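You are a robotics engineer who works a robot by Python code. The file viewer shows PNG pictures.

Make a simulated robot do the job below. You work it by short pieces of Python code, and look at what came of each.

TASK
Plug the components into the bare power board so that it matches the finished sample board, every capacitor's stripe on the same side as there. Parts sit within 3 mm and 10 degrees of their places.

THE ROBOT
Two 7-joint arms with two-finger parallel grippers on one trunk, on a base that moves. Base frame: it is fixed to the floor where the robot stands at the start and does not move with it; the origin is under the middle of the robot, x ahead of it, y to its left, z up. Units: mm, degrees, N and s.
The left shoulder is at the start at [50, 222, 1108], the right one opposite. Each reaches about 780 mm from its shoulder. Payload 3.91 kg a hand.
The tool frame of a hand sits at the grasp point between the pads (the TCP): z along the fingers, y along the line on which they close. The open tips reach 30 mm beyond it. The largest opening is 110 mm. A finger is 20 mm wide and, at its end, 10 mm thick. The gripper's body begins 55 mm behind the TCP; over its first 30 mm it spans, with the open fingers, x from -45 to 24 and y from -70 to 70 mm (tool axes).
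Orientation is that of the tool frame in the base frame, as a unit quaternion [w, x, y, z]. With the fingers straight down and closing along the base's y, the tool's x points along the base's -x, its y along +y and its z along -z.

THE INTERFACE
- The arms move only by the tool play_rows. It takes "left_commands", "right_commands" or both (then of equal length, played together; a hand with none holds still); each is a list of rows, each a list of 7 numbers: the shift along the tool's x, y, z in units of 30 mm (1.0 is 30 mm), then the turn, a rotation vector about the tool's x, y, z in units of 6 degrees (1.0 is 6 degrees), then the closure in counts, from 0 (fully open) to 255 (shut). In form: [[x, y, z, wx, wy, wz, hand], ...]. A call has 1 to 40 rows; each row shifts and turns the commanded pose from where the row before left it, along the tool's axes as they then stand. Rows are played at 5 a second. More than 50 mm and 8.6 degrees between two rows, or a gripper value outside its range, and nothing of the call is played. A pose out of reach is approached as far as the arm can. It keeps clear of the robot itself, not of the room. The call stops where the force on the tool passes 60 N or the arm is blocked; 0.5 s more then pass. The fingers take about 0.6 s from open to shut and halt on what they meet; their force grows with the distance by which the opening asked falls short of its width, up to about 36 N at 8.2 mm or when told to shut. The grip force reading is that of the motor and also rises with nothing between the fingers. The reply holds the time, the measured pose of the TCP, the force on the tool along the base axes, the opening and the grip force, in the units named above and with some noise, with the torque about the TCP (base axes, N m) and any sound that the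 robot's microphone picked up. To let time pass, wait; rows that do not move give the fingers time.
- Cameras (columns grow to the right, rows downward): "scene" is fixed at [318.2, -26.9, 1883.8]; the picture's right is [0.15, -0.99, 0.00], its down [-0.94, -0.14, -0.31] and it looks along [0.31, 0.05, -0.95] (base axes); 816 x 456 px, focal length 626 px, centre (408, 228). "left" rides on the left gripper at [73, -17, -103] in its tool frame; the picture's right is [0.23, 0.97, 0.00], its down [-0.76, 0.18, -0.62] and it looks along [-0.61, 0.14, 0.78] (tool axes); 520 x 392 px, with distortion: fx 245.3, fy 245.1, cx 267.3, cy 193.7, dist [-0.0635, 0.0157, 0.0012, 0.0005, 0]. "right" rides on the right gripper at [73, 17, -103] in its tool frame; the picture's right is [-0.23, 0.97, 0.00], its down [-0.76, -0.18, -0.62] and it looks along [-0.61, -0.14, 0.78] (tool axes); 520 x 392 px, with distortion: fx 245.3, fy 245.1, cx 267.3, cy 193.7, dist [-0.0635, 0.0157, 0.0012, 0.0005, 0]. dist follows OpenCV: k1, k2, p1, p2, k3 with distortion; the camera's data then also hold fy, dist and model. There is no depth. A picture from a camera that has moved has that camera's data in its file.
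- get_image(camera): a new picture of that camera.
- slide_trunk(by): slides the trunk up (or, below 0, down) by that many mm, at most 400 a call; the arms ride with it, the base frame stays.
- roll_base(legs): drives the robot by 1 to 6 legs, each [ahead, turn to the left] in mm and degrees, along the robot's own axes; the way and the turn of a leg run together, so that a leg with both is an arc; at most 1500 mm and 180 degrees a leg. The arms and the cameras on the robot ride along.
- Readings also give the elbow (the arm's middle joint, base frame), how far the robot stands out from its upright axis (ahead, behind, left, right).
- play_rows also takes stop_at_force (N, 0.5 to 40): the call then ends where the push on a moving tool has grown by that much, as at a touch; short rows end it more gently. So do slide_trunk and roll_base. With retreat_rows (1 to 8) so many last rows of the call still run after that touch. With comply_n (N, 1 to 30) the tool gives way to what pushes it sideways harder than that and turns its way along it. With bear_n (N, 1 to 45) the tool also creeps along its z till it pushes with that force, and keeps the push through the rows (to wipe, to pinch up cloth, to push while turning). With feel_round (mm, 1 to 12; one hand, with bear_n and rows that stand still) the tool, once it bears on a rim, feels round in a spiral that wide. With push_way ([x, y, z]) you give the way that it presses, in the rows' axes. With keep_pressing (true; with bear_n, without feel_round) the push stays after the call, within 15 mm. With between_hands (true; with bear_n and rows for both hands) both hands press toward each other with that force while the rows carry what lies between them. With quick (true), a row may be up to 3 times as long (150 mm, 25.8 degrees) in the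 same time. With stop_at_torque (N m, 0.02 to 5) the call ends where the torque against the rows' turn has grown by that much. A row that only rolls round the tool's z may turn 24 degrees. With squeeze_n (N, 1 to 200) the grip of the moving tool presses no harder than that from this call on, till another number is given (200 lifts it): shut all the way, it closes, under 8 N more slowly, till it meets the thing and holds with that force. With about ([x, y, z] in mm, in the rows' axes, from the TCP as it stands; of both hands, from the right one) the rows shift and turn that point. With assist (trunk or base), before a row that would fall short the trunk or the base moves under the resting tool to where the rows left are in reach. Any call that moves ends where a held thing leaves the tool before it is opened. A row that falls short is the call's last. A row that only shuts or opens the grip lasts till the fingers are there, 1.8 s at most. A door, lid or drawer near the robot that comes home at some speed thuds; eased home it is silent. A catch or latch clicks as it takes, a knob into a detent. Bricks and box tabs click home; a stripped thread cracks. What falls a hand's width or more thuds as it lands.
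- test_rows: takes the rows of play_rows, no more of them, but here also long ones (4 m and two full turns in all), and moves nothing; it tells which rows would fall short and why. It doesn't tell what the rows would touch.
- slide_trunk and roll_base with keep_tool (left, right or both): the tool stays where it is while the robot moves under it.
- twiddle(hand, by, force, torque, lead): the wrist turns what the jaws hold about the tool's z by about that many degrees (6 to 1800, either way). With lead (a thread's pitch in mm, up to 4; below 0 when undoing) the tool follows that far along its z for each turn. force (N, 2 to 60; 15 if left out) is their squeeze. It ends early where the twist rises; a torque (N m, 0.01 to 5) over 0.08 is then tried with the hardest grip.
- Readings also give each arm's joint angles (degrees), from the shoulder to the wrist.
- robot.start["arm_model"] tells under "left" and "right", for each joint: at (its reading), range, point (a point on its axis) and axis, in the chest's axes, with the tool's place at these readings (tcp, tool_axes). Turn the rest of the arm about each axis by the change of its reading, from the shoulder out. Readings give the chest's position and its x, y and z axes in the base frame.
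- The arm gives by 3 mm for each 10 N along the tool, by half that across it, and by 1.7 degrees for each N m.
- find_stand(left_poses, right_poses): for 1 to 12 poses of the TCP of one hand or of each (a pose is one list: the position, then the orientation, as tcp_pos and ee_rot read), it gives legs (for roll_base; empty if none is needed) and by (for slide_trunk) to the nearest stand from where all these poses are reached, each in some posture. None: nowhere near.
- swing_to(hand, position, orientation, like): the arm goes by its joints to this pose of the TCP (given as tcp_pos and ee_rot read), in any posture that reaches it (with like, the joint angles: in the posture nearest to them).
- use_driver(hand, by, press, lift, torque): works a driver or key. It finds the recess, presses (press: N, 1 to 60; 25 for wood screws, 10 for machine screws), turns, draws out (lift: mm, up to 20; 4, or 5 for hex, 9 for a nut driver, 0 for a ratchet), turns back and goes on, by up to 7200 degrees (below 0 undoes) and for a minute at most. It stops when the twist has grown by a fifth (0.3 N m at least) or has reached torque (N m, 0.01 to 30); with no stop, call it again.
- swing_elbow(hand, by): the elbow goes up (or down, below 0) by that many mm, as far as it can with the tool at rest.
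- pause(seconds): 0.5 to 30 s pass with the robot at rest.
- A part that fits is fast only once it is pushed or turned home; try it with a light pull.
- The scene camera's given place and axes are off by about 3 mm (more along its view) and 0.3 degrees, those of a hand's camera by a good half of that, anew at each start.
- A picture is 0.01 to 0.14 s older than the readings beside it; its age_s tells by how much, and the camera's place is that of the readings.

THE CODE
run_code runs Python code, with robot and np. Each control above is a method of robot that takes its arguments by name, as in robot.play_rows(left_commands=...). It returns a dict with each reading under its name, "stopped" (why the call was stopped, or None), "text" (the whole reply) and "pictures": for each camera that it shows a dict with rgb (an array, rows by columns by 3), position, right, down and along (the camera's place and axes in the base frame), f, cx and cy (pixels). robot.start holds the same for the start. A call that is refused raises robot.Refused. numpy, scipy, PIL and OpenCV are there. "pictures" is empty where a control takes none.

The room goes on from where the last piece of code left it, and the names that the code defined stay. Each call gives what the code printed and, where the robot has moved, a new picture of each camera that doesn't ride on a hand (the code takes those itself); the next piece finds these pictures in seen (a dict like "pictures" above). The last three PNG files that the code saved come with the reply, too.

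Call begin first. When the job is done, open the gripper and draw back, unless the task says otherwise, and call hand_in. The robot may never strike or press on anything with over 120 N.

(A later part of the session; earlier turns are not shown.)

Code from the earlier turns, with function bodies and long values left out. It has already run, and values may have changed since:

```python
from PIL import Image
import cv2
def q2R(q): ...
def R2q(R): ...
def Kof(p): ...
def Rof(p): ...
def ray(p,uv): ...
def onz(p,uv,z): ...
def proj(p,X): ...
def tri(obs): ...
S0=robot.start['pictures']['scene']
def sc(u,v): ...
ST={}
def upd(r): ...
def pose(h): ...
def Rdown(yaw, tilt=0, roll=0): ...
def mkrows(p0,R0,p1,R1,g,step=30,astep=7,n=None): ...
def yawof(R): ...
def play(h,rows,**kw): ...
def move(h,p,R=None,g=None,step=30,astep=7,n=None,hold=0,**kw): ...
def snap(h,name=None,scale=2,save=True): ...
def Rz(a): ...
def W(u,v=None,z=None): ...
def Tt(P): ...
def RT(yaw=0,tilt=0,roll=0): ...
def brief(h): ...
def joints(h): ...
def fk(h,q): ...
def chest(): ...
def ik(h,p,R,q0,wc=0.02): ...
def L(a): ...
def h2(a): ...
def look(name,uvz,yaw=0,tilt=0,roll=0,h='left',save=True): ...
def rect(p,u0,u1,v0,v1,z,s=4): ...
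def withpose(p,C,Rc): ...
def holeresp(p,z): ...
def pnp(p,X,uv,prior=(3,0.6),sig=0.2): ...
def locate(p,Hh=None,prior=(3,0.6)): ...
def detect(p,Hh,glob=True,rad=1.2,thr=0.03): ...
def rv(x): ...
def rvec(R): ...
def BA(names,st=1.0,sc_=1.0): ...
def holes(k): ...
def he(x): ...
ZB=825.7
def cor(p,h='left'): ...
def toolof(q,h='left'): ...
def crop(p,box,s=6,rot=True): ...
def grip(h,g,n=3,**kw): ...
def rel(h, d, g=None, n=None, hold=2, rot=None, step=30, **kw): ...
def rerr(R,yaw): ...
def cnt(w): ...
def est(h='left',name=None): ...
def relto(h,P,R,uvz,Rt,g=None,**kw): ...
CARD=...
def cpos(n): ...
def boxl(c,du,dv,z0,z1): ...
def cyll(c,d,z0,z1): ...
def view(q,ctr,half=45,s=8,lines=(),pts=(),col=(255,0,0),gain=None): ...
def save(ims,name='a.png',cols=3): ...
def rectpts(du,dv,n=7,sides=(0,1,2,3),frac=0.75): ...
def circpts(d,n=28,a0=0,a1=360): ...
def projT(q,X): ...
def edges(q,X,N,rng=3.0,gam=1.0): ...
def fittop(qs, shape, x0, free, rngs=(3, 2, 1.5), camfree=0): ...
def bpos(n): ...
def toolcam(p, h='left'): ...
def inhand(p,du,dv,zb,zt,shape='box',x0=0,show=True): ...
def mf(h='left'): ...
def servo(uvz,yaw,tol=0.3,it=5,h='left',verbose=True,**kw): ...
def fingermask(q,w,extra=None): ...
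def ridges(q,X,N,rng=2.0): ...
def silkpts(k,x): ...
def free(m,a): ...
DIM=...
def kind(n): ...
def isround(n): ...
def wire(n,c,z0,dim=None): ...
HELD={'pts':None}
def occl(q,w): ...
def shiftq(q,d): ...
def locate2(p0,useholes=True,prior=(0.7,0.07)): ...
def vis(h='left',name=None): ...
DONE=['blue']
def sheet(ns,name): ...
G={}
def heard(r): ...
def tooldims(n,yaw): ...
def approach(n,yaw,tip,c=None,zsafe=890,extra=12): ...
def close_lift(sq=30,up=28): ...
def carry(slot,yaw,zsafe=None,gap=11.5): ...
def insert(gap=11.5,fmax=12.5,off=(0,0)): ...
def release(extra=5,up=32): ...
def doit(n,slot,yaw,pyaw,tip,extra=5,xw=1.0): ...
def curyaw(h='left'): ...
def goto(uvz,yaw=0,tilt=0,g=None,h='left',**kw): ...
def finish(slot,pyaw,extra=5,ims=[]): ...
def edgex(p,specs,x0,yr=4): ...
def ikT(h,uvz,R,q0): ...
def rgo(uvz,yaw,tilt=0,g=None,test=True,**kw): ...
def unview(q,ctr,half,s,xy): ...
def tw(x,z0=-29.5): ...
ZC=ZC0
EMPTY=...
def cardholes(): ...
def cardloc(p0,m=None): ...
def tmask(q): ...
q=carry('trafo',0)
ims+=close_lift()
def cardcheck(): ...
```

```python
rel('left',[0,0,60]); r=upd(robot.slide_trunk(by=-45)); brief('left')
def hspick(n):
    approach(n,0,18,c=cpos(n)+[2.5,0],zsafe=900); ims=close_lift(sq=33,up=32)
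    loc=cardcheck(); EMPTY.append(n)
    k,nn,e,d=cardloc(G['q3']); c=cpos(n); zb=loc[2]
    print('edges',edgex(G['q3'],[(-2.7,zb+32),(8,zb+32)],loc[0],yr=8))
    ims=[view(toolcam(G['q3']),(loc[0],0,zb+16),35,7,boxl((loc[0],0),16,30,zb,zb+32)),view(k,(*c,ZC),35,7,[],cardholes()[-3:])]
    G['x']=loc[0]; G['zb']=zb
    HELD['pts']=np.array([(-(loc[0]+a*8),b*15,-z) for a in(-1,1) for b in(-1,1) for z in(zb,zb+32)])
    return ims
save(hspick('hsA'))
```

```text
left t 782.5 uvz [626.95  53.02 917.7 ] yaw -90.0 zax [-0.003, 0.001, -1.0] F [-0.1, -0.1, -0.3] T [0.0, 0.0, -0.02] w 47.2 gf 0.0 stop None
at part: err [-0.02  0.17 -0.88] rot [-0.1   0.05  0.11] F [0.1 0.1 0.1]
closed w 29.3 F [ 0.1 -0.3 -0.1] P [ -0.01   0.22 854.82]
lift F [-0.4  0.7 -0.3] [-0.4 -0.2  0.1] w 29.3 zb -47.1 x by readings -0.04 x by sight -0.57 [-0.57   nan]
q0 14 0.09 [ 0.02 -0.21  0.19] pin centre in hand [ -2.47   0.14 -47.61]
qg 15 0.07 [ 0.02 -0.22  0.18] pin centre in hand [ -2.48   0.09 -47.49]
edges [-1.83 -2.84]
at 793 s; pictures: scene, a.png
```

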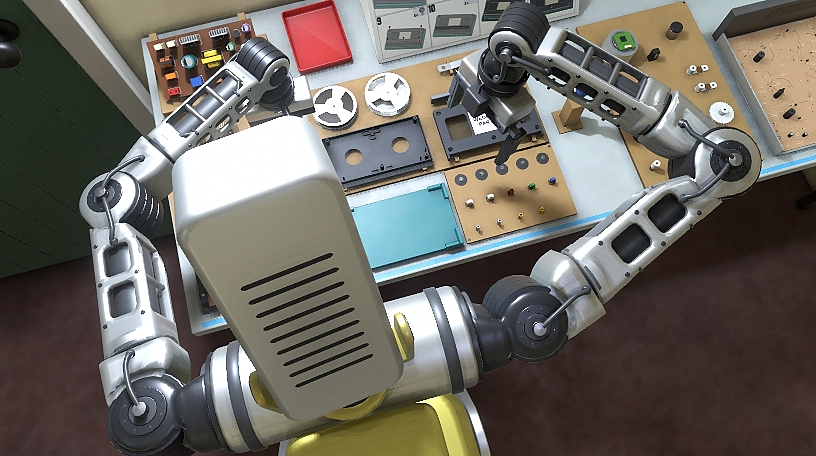

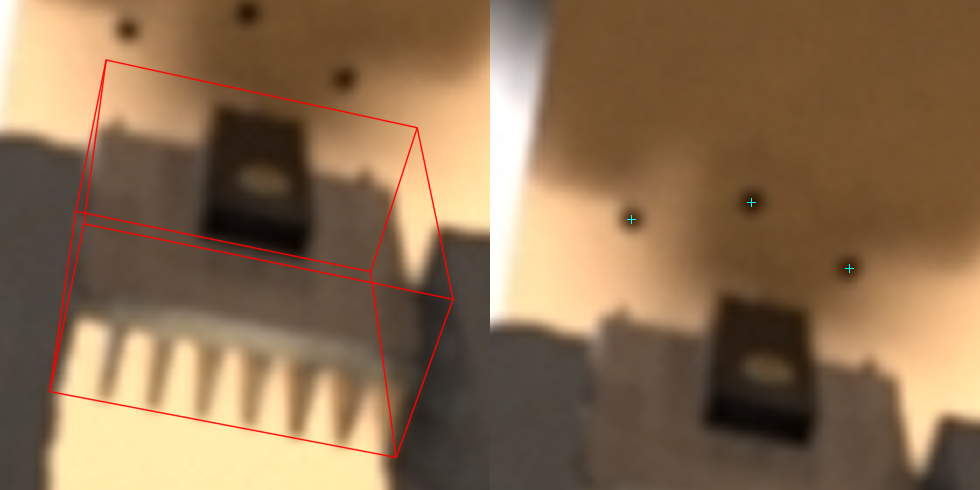

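```python
ok=finish('hs1',0,extra=4)
if ok:
    rel('left',[0,0,12])
    approach('hsB',0,20,c=cpos('hsB')+[2.5,0],zsafe=900); ims=close_lift(sq=33,up=32)
    loc=cardcheck(); EMPTY.append('hsB'); k,nn,e,d=cardloc(G['q3']); c=cpos('hsB'); zb=loc[2]
    print('edges',edgex(G['q3'],[(-2.7,zb+32),(8,zb+32)],loc[0],yr=8))
    save([view(toolcam(G['q3']),(loc[0],0,zb+16),35,7,boxl((loc[0],0),16,30,zb,zb+32)),view(k,(*c,ZC),35,7,[],cardholes()[-3:])])
    G['x']=loc[0]; G['zb']=zb
    HELD['pts']=np.array([(-(loc[0]+a*8),b*15,-z) for a in(-1,1) for b in(-1,1) for z in(zb,zb+32)])
```

```text
over slot [ 1.9  -1.69 51.06] [-0.02  0.05  0.11] (9, 148) 0.08
in hand now -3.059240130691583 [-3.06 -3.06] [79.7, 45.5, -80.0, 125.6, 85.7, -96.3, 79.5]
hover [ 0.19 -0.31 10.87] [ 0.01 -0.03  0.09]
   [0.44 0.79 9.78] (7, 134) F [ 0.1 -0.1 -0.2] 
   [0.46 0.72 9.82] (7, 138) F [-0.   0.1 -0.2] 
   [ 0.15 -0.32  8.74] (7, 136) F [0.1 0.1 0. ] 
   [ 0.14 -0.35  7.67] (6, 133) F [-0.  0. -0.] 
   [-0.   -0.06  6.34] (6, 130) F [-0.3  0.9  0.5] 
   [ 0.27 -0.    5.25] (6, 134) F [-1.6  1.1  1.5] 
   [-0.03  0.02  4.59] (6, 129) F [-1.3  0.9  3.9] 
   [-0.03  0.06  3.6 ] (6, 124) F [-1.   0.8  5. ] 
   [-0.01  0.04  2.5 ] (6, 122) F [-1.4  0.9  7.3] 
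   [ 0.21 -0.01  0.66] (6, 119) F [-3.1  1.6  6. ] ['heard: snap']
   [-0.06  0.01 -0.26] (6, 119) F [-1.9  1.6  8.7] 
   [-0.06  0.03 -0.25] (6, 120) F [-1.6  1.8  9.6] 
   [-0.12  0.02 -0.26] (6, 118) F [-1.9  2.1 12.3] 
   [-0.13  0.03 -0.26] (6, 120) F [-2.4  2.2 14.3] 
seated ['heard: snap']
open 33.9 [-0.2 -0.1  0. ]
at part: err [-0.71  0.32  0.84] rot [-0.06 -0.01  0.07] F [-0.   0.3 -0.1]
closed w 29.0 F [0.2 0.2 0.4] P [ -0.72   0.47 858.64]
lift F [-0.3  0.4  0. ] [ 0.3  0.3 -0.2] w 29.0 zb -50.7 x by readings 0.52 x by sight -0.73 [-0.19 -1.28]
q0 10 0.20 [ 0.14 -0.8  -0.15] pin centre in hand [ -1.93   0.6  -50.98]
qg 9 0.16 [ 0.15 -0.84 -0.25] pin centre in hand [ -1.94   0.42 -50.89]
edges [-1.61 -1.58]
at 832 s; pictures: scene, hs1.png, a.png
```

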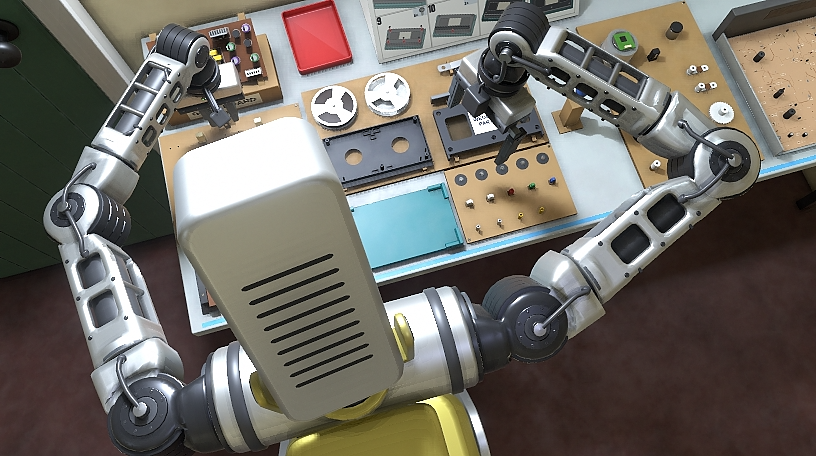

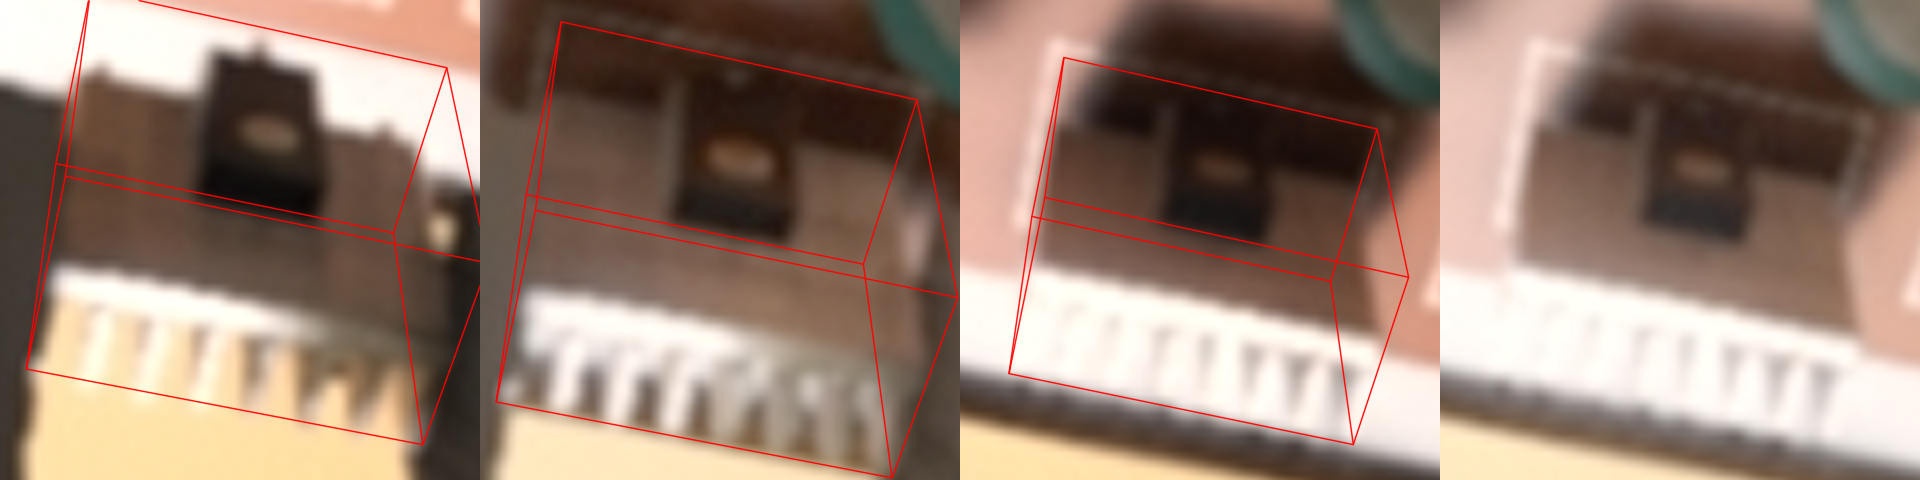

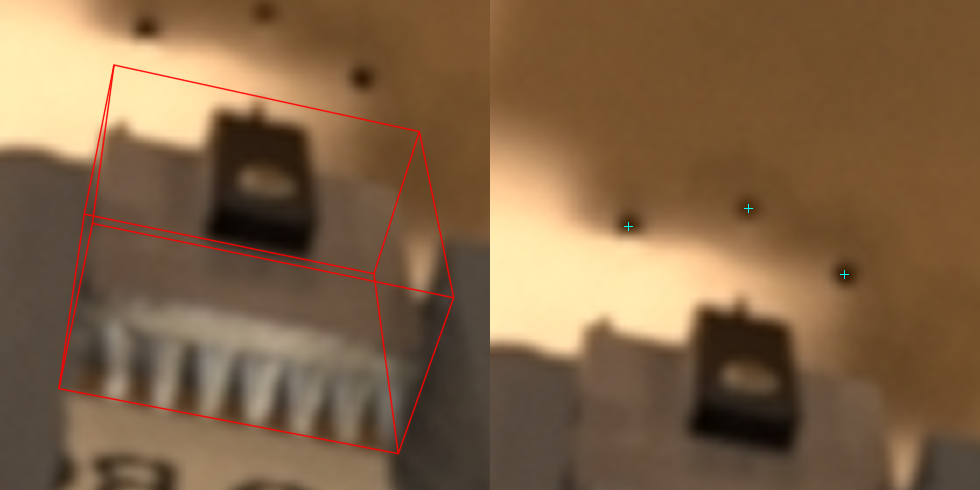

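```python
ok=finish('hs2',0,extra=4)
if ok:
    rel('left',[0,0,14])
    approach('creamB',0,10,zsafe=905); ims=close_lift(); loc=cardcheck(); EMPTY.append('creamB'); save(ims)
```

```text
over slot [-1.13 -0.19 53.12] [-0.08 -0.05  0.14] (4, 138) 0.10
in hand now -1.0779360129567537 [-0.45 -1.71] [80.4, 34.7, -79.2, 122.5, 86.2, -98.6, 87.0]
hover [ 0.12  0.44 11.94] [-0.21 -0.03  0.11]
   [ 0.26  0.21 10.32] (2, 118) F [ 0.  -0.2 -0.5] 
   [0.2  0.2  9.23] (4, 119) F [ 0.1 -0.1 -0.3] 
   [-0.03 -0.1   7.18] (4, 120) F [0.1 2.  0.3] 
   [-0.08  0.21  6.5 ] (4, 127) F [-0.1  1.5  1. ] 
   [-0.1  -0.05  5.82] (4, 125) F [0.8 2.4 2.2] 
   [-0.13  0.03  4.59] (4, 123) F [1.  3.1 4.2] 
   [-0.13  0.25  4.36] (4, 127) F [0.3 1.8 4.5] 
   [-0.1   0.22  3.01] (4, 116) F [0.3 1.8 6.4] 
   [-0.11  0.21  1.39] (2, 116) F [-0.4  1.7  6.6] 
   [-0.11  0.14 -0.23] (4, 110) F [-0.8  1.7  7.5] ['heard: snap']
   [-0.1   0.14 -0.26] (3, 114) F [-1.1  1.7  9.5] 
   [-0.11  0.1  -0.24] (3, 111) F [-1.4  2.3 11.3] 
   [-0.12  0.09 -0.24] (3, 111) F [-1.2  1.7 11.4] 
   [-0.11  0.06 -0.29] (4, 107) F [-1.4  2.1 13.7] 
seated ['heard: snap']
open 33.9 [-0.1  0.3 -0.2]
at part: err [ 1.07 -0.6  -0.63] rot [0.1  0.28 0.09] F [-0.2 -0.2  0.2]
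closed w 11.9 F [-0.3  0.3  0.1] P [  1.05  -0.53 847.17]
lift F [-0.3  0.7  0.1] [0.3 0.1 0.4] w 11.9 zb -39.2 x by readings -1.08 x by sight -0.99 [-0.46 -1.51]
q0 11 0.13 [ 0.33  0.05 -0.3 ] pin centre in hand [ -1.22   0.49 -39.38]
qg 9 0.11 [ 0.33  0.06 -0.3 ] pin centre in hand [ -1.19   0.4  -39.38]
at 872 s; pictures: scene, hs2.png, a.png
```

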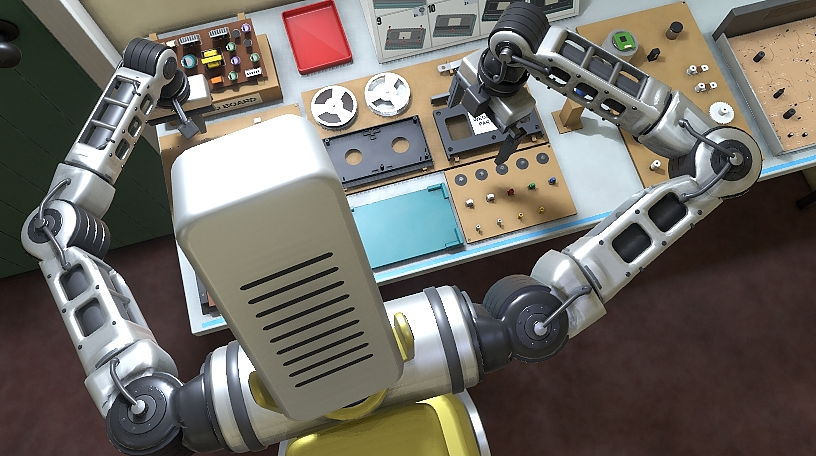

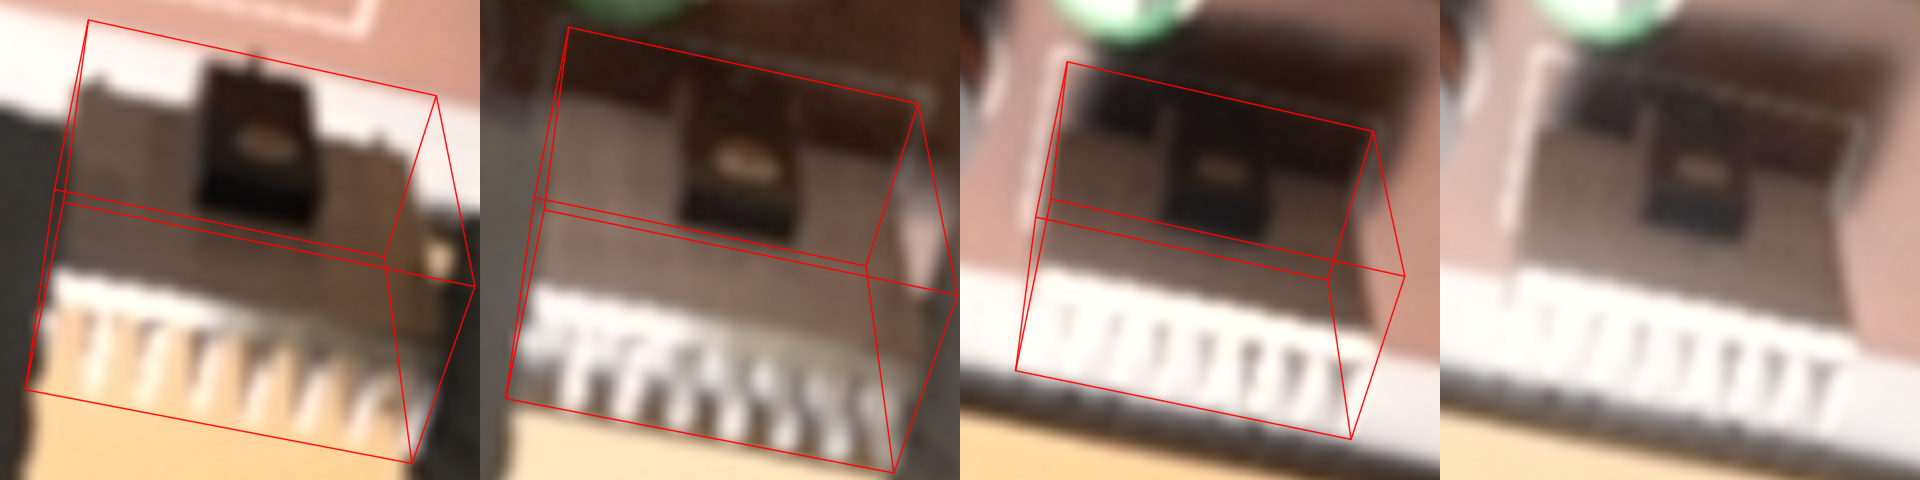

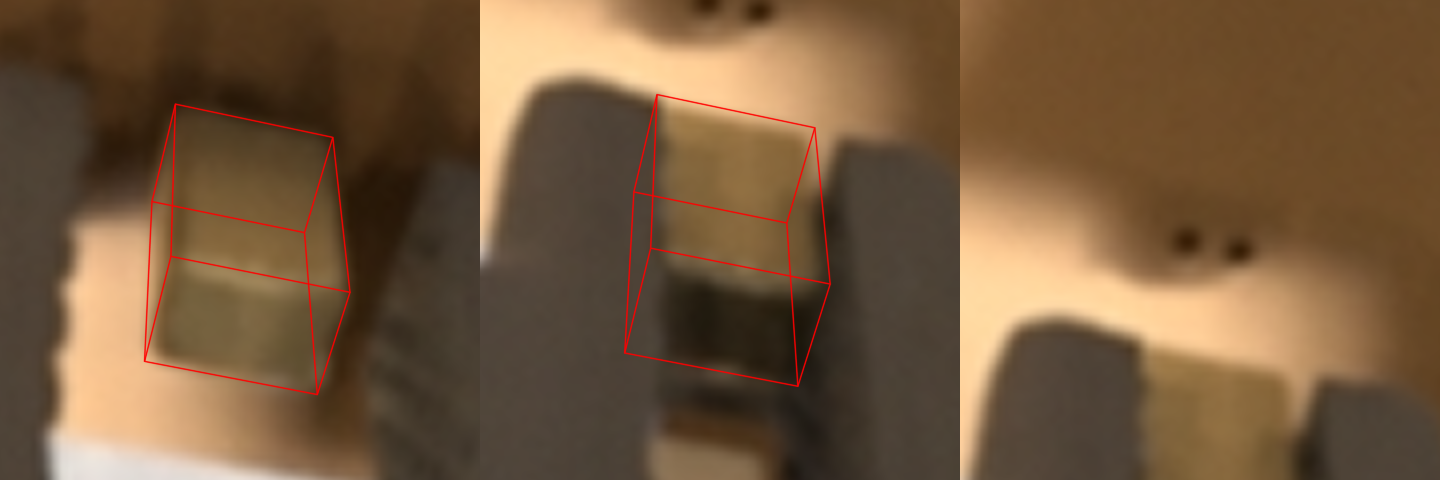

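```python
G['x']=-1.1; G['zb']=loc[2]
ok=finish('cream1',0,extra=4)
if ok:
    rel('left',[0,0,22])
    approach('creamA',-90,12,zsafe=910); ims=close_lift(); loc=cardcheck(); EMPTY.append('creamA'); save(ims); joints('left')
```

```text
over slot [-0.85  0.81 50.5 ] [ 0.08 -0.07  0.09] (2, 90) 0.12
in hand now -0.7481044357726503 [-0.22 -1.28] [74.9, 57.3, -77.5, 128.1, 83.3, -94.9, 69.9]
hover [ 0.81  0.33 11.84] [ 0.09 -0.1   0.04]
   [ 0.74  0.36 10.35] (2, 63) F [ 0.1 -0.2  0. ] 
   [-0.51 -0.37 10.33] (2, 60) F [-0.1  0.2  0.3] 
   [-0.47 -0.44  8.77] (2, 64) F [ 0.1 -0.  -0.2] 
   [-0.13  0.42  7.16] (2, 61) F [-0.1 -0.1 -0.3] 
   [0.02 0.11 5.5 ] (2, 64) F [0.2 0.  0.5] 
   [-0.03  0.04  4.67] (2, 62) F [-0.1  0.   1.8] 
   [0.21 0.14 3.82] (2, 65) F [-1.9 -0.4  4.4] 
   [-0.01 -0.04  2.93] (2, 64) F [-0.9  0.2  5.3] 
   [ 0.01 -0.16  1.88] (2, 60) F [-0.8  0.6  7.3] 
   [ 0.07  0.06 -0.95] (2, 60) F [-1.  -0.1  6.6] ['heard: snap']
   [ 0.05  0.07 -0.95] (2, 56) F [-1.  -0.4  7.4] 
   [ 0.01 -0.11 -1.07] (2, 57) F [-1.2  1.9 12.6] 
seated ['heard: snap']
open 17.0 [ 0.1 -0.1  0. ]
at part: err [-0.13  0.42  0.4 ] rot [0.08 0.24 0.1 ] F [ 0.2 -0.1 -0.2]
closed w 7.9 F [ 0.2 -0.5  0.1] P [ -0.89  -0.06 850.11]
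lift F [-0.2 -0.4 -0.3] [-0.1 -0.4 -0.1] w 7.9 zb -42.8 x by readings 0.24 x by sight 0.41 [0.59 0.23]
q0 13 0.08 [-0.25 -0.49  0.01] pin centre in hand [ -0.01   0.57 -42.71]
qg 13 0.11 [ 0.32 -0.51  0.03] pin centre in hand [ -0.52   0.76 -42.63]
[81.4, 9.3, -84.1, 51.5, 80.7, -88.5, -47.8] elbow [ 665.44  146.12 1082.6 ] chest [ 319.71 -103.75 1123.  ]
at 912 s; pictures: scene, cream1.png, a.png
```

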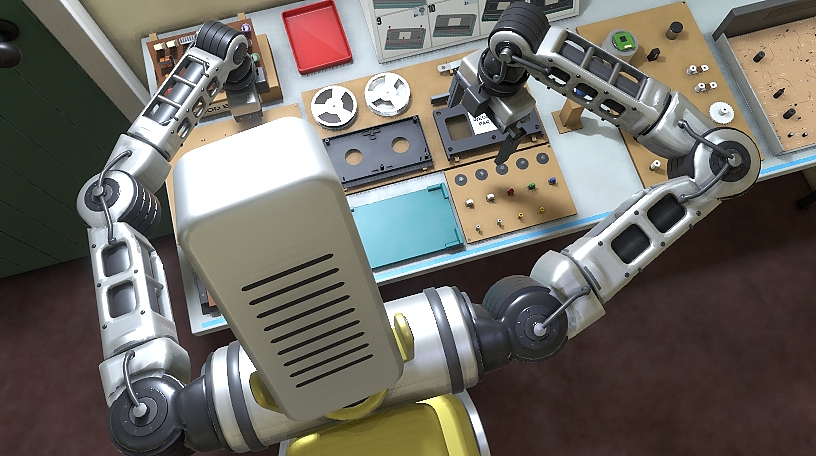

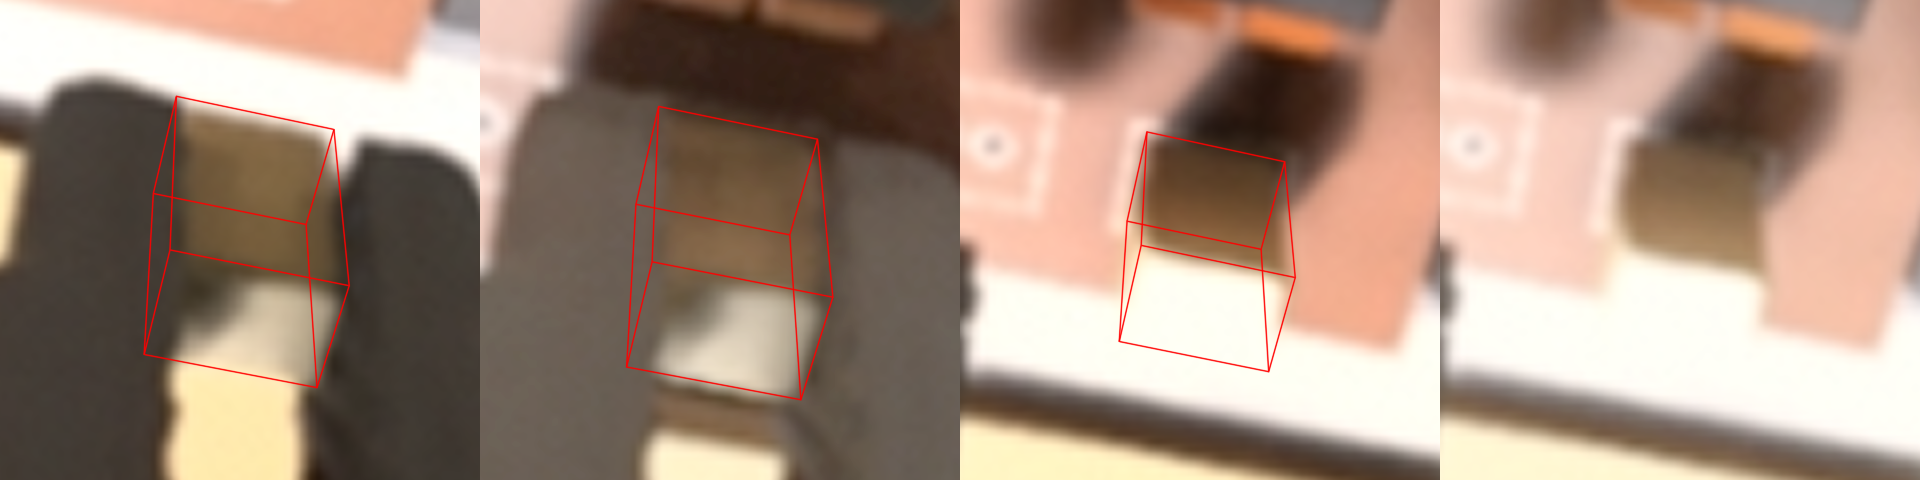

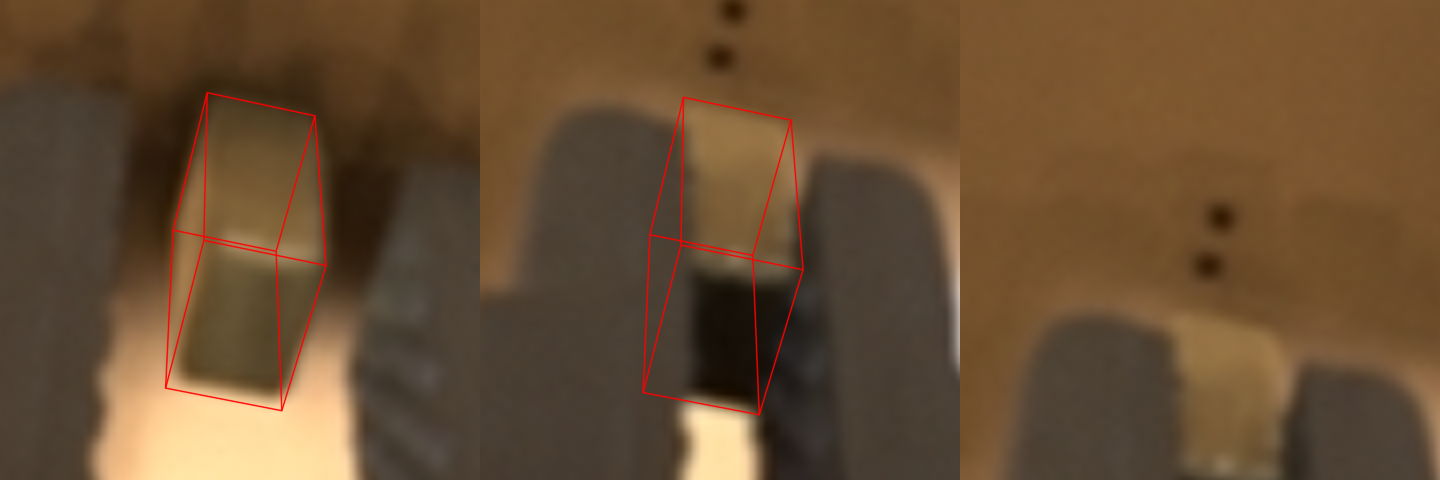

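```python
G['x']=0.05; G['zb']=-42.5
ok=finish('cream2',-90,extra=3.5); print(len(DONE),DONE)
```

```text
over slot [ 0.15 -1.52 50.79] [ 0.01 -0.17  0.12] (2, 74) 0.10
in hand now 0.4859511674161202 [0.67 0.31] [77.5, 52.6, -80.1, 127.6, 83.8, -94.6, -15.7]
hover [-0.14  0.66 11.45] [ 0.1  -0.09  0.14]
   [ 0.18 -0.09  9.61] (0, 54) F [0.  0.  0.2] 
   [0.21 0.05 7.94] (0, 56) F [-0.3  0.   0.1] 
   [ 0.22 -0.    6.79] (0, 53) F [-0.3 -0.2 -0.4] 
   [-0.    0.06  5.7 ] (0, 55) F [-0.3  0.1  0.9] 
   [0.05 0.03 4.72] (0, 55) F [-0.2 -0.2  1.8] 
   [ 0.05 -0.05  4.06] (0, 51) F [-0.1  0.1  3.8] 
   [ 0.01 -0.13  3.  ] (0, 51) F [-0.6  0.7  5.6] 
   [-0.04 -0.47  2.12] (0, 52) F [-0.4  1.3  7. ] 
   [-0.   -0.45  0.18] (0, 56) F [-0.3  0.9  6.6] ['heard: snap']
   [ 0.   -0.48 -0.85] (0, 54) F [-0.5  1.3  7.5] 
   [ 0.04 -0.26 -0.8 ] (0, 53) F [-1.1 -0.1  9.4] 
   [ 0.03 -0.28 -0.84] (0, 54) F [-1.6 -0.1 11.8] 
   [ 0.03 -0.3  -0.89] (0, 55) F [-2.   0.3 14. ] 
seated ['heard: snap']
open 13.0 [ 0.1 -0.   0.2]
19 ['blue', 'red', 'orange1', 'orange2', 'white', 'purple1', 'ind1', 'ind2', 'purple2', 'green1', 'green2', 'green3', 'choke', 'trafo', 'teal', 'hs1', 'hs2', 'cream1', 'cream2']
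at 942 s; pictures: scene, cream2.png
```

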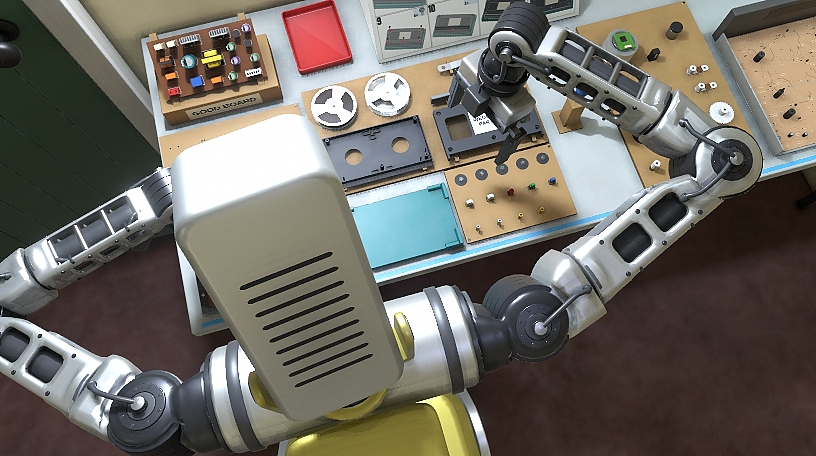

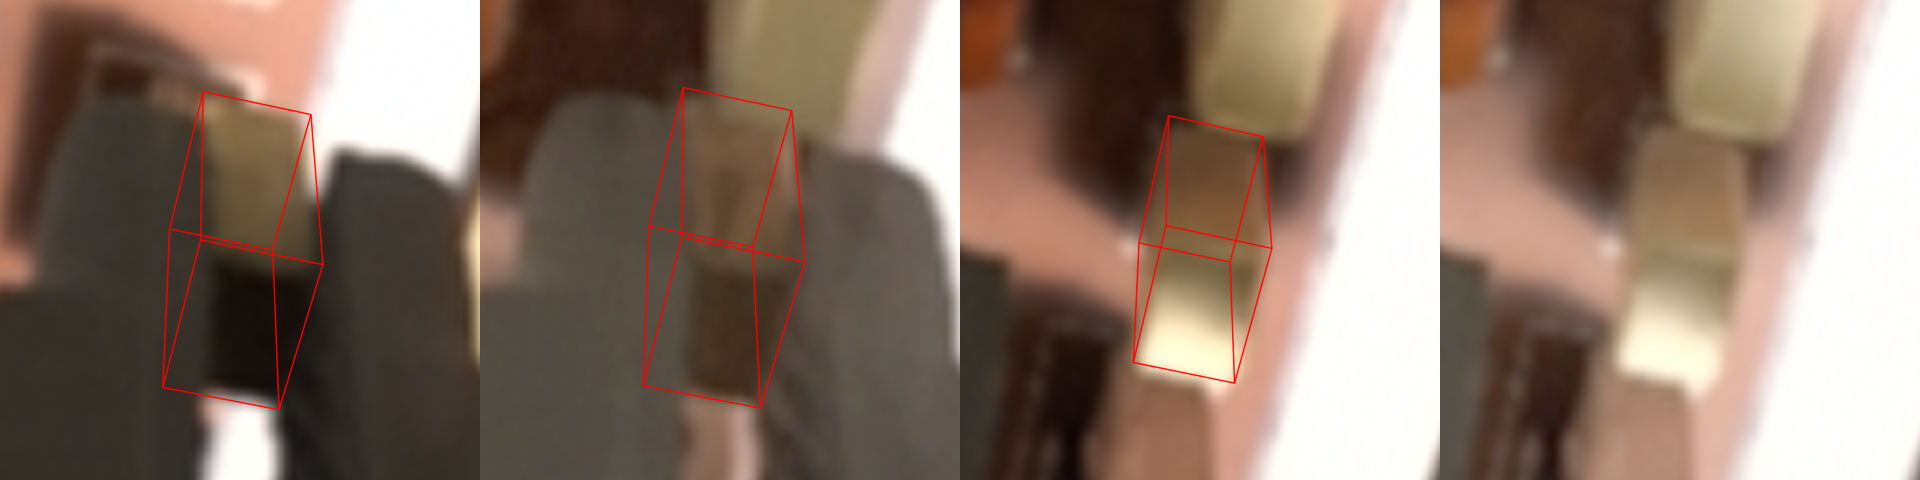

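```python
rel('left',[0,0,25]); grip('left',0)
FV=[]
for (u,v,z,yaw,tilt) in [(640,25,925,0,0),(650,25,915,0,18),(600,0,925,-180,0)]:
    goto((u,v,z+8),yaw,tilt,hold=1); goto((u,v,z),yaw,tilt,hold=3); P,R,q,n,e=vis(); FV.append(q); print(P,n,e)
def over(q,lines=True,s=3):
    im=cv2.resize(q['rgb'],None,fx=s,fy=s,interpolation=cv2.INTER_CUBIC)
    if lines:
        for n in DONE:
            c=bpos(n); du,dv,hh=DIM[kind(n)]
            if kind(n) in('trafo','choke'): du=10 if n=='trafo' else 5.8
            if kind(n)=='hs': c=c+[2.7,0]; du=10.6
            l=wire(n,c,ZB,(du,dv,hh))[1]
            cv2.polylines(im,[np.round(((projT(q,l)+.5)*s-.5)*16).astype(np.int32)],False,(255,0,0),1,cv2.LINE_AA,4)
    return im[:230*s,50*s:470*s]
Image.fromarray(np.vstack([over(FV[0]),over(FV[2])])).save('a.png')
Image.fromarray(over(FV[1],False)[::-1,::-1]).save('b.png')
```

```text
[640.91  25.08 924.47] (0, 66) 0.11808774104282227
[650.24  24.62 914.48] (0, 62) 0.11373865631210828
[600.06   0.31 924.27] (0, 133) 0.09303714334547852
at 957 s; pictures: scene, a.png, b.png
```

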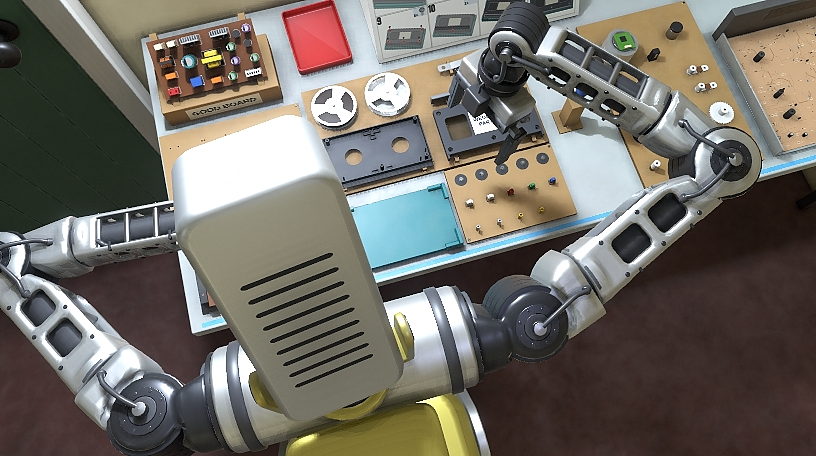

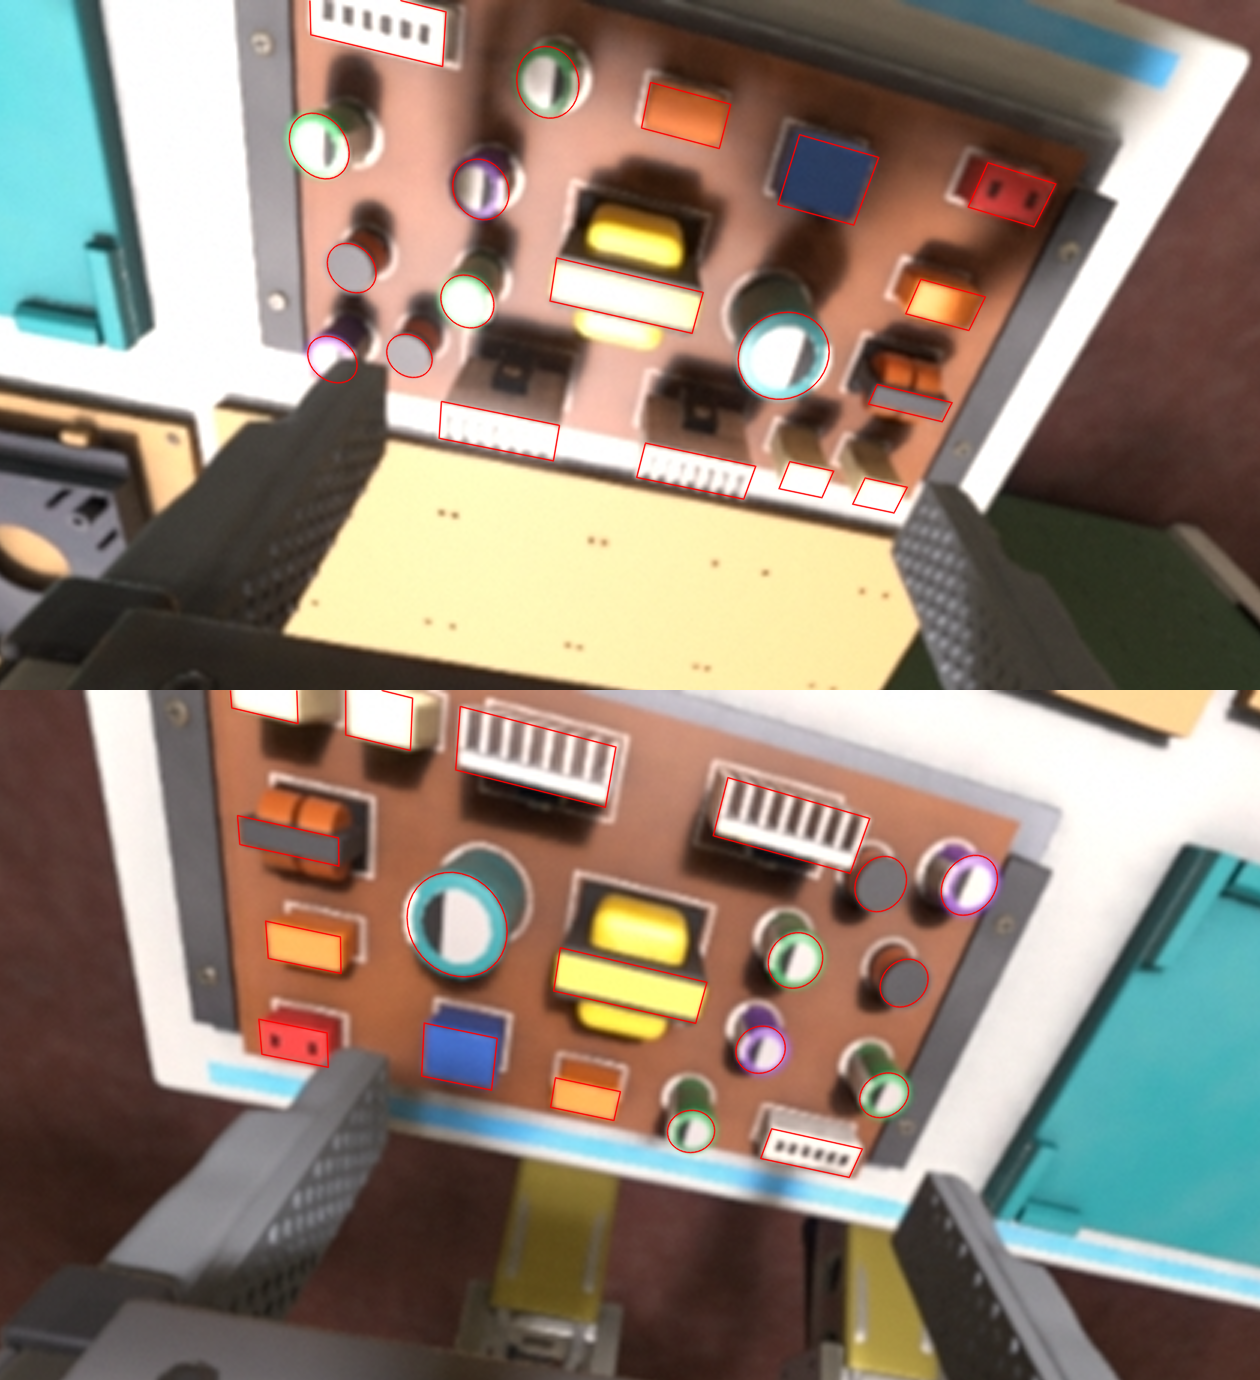

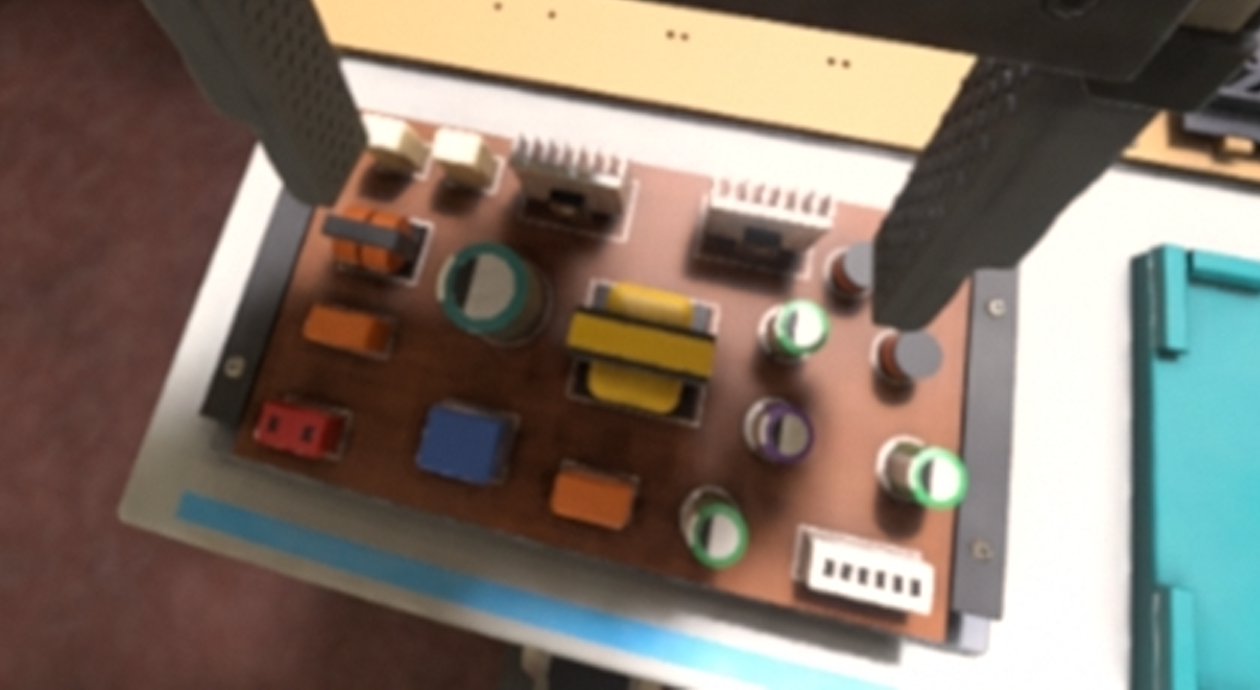

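```python
goto((650,120,1020),0)
r=upd(robot.slide_trunk(by=40))
r=upd(robot.roll_base(legs=[[-90,0],[0,-24],[-250,0]])); print(r['stopped'],ST['robot x, y, heading']); brief('left'); brief('right')
S1=robot.get_image(camera='scene')['pictures']['scene']
a=np.array(crop(S1,(135,15,280,115),7,False)); b=np.array(crop(S1,(188,215,333,315),7,False))
Image.fromarray(np.vstack([a,b])).save('a.png')
d=np.abs(S1['rgb'].astype(int)-S0['rgb']).max(2)
Image.fromarray(np.clip(d*3,0,255).astype(np.uint8)).resize((1632,912)).save('b.png')
```

```text
None [5.5, 0.1, -0.0]
left t 968.7 uvz [ 394.43   71.3  1058.7 ] yaw -24.2 zax [0.004, -0.011, -1.0] F [-0.2, -0.0, 0.2] T [0.02, 0.0, -0.01] w 110.0 gf 0.0 stop None
right t 968.7 uvz [ 219.76 -401.5  1074.  ] yaw 85.9 zax [0.01, 0.173, -0.985] F [-0.4, 0.4, 0.0] T [-0.02, -0.02, -0.02] w 110.1 gf 0.0 stop None
at 969 s; pictures: scene, a.png, b.png
```

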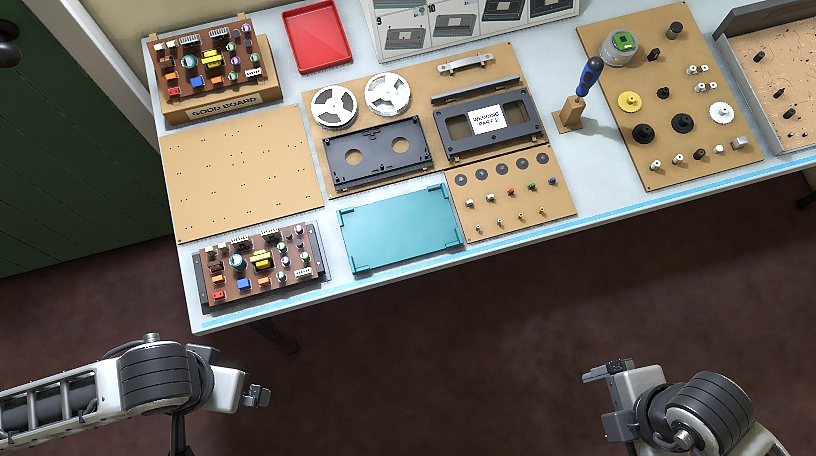

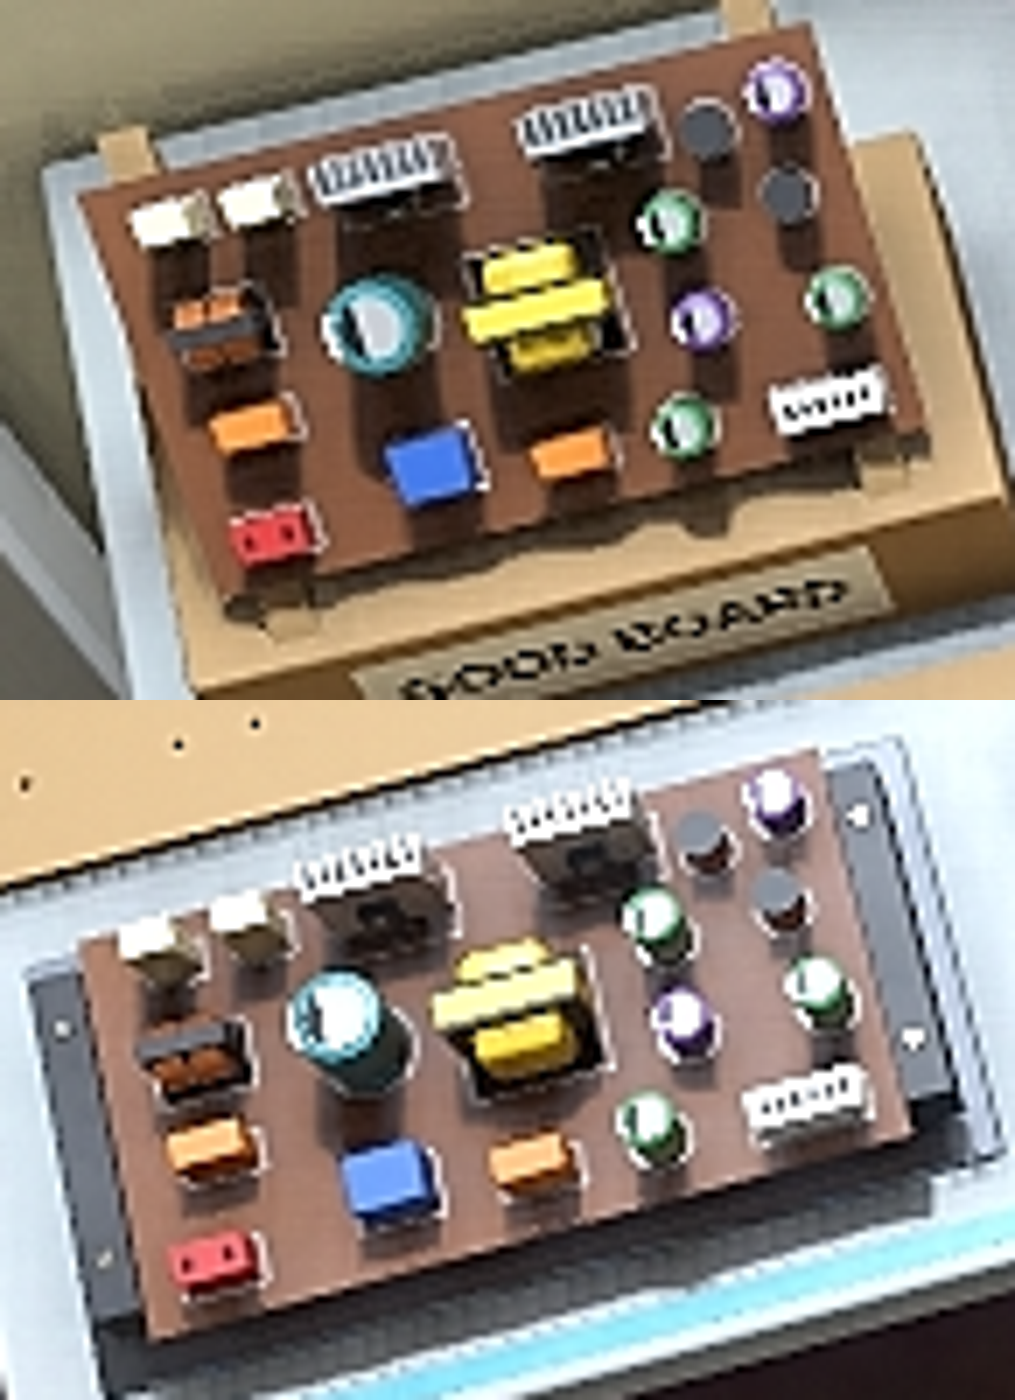

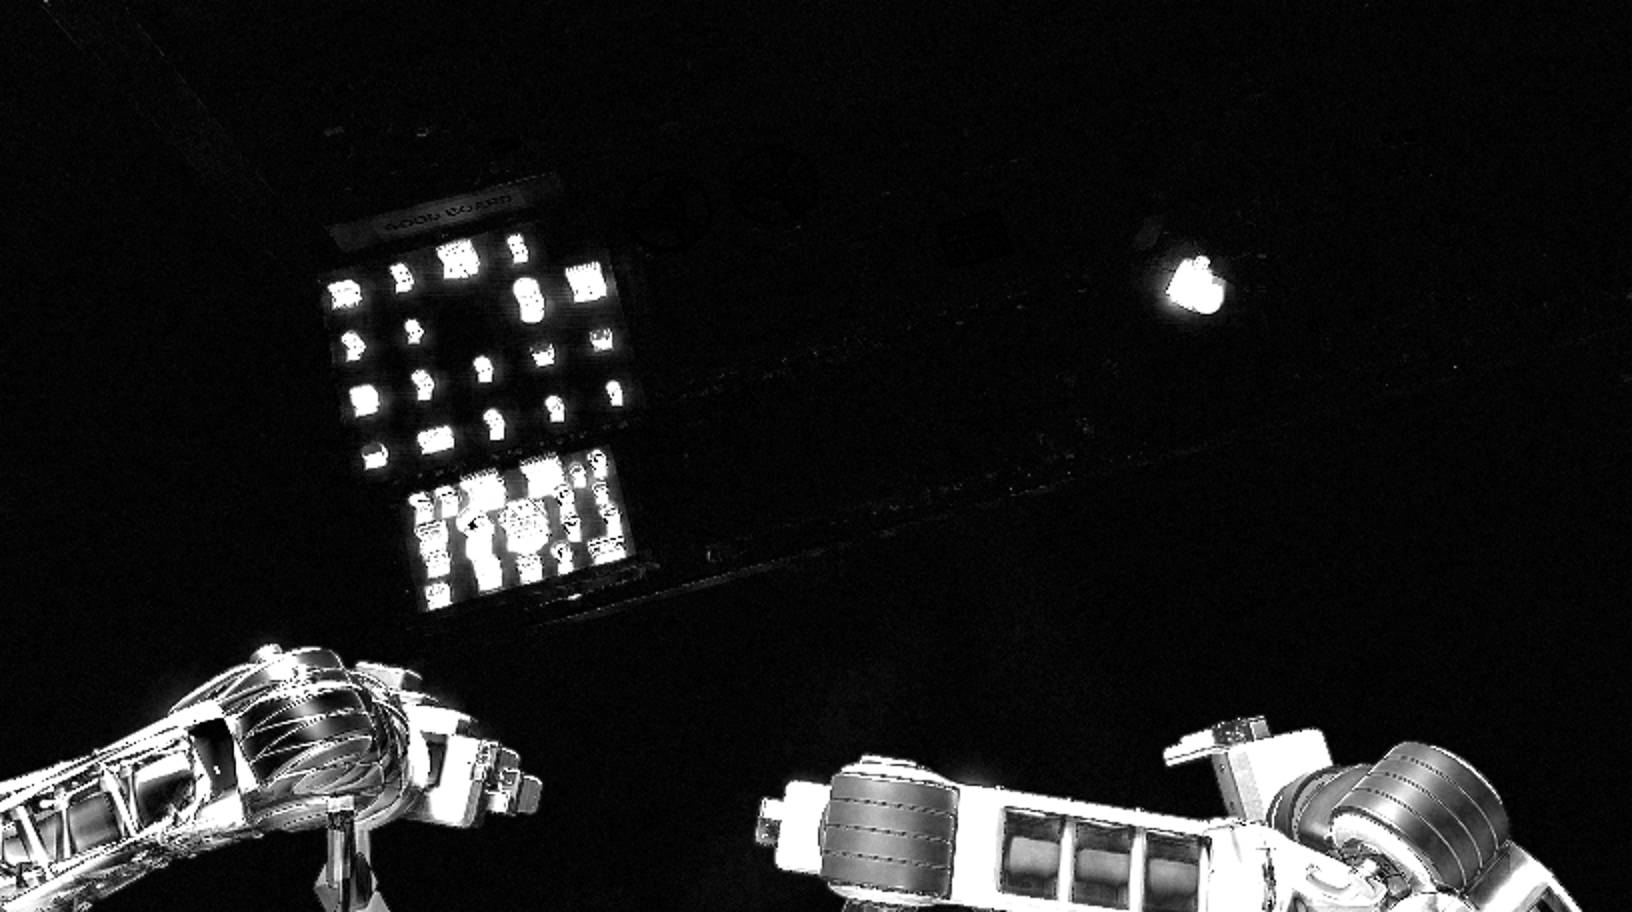

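Request:
hand_in()

```text
Handed in.
```

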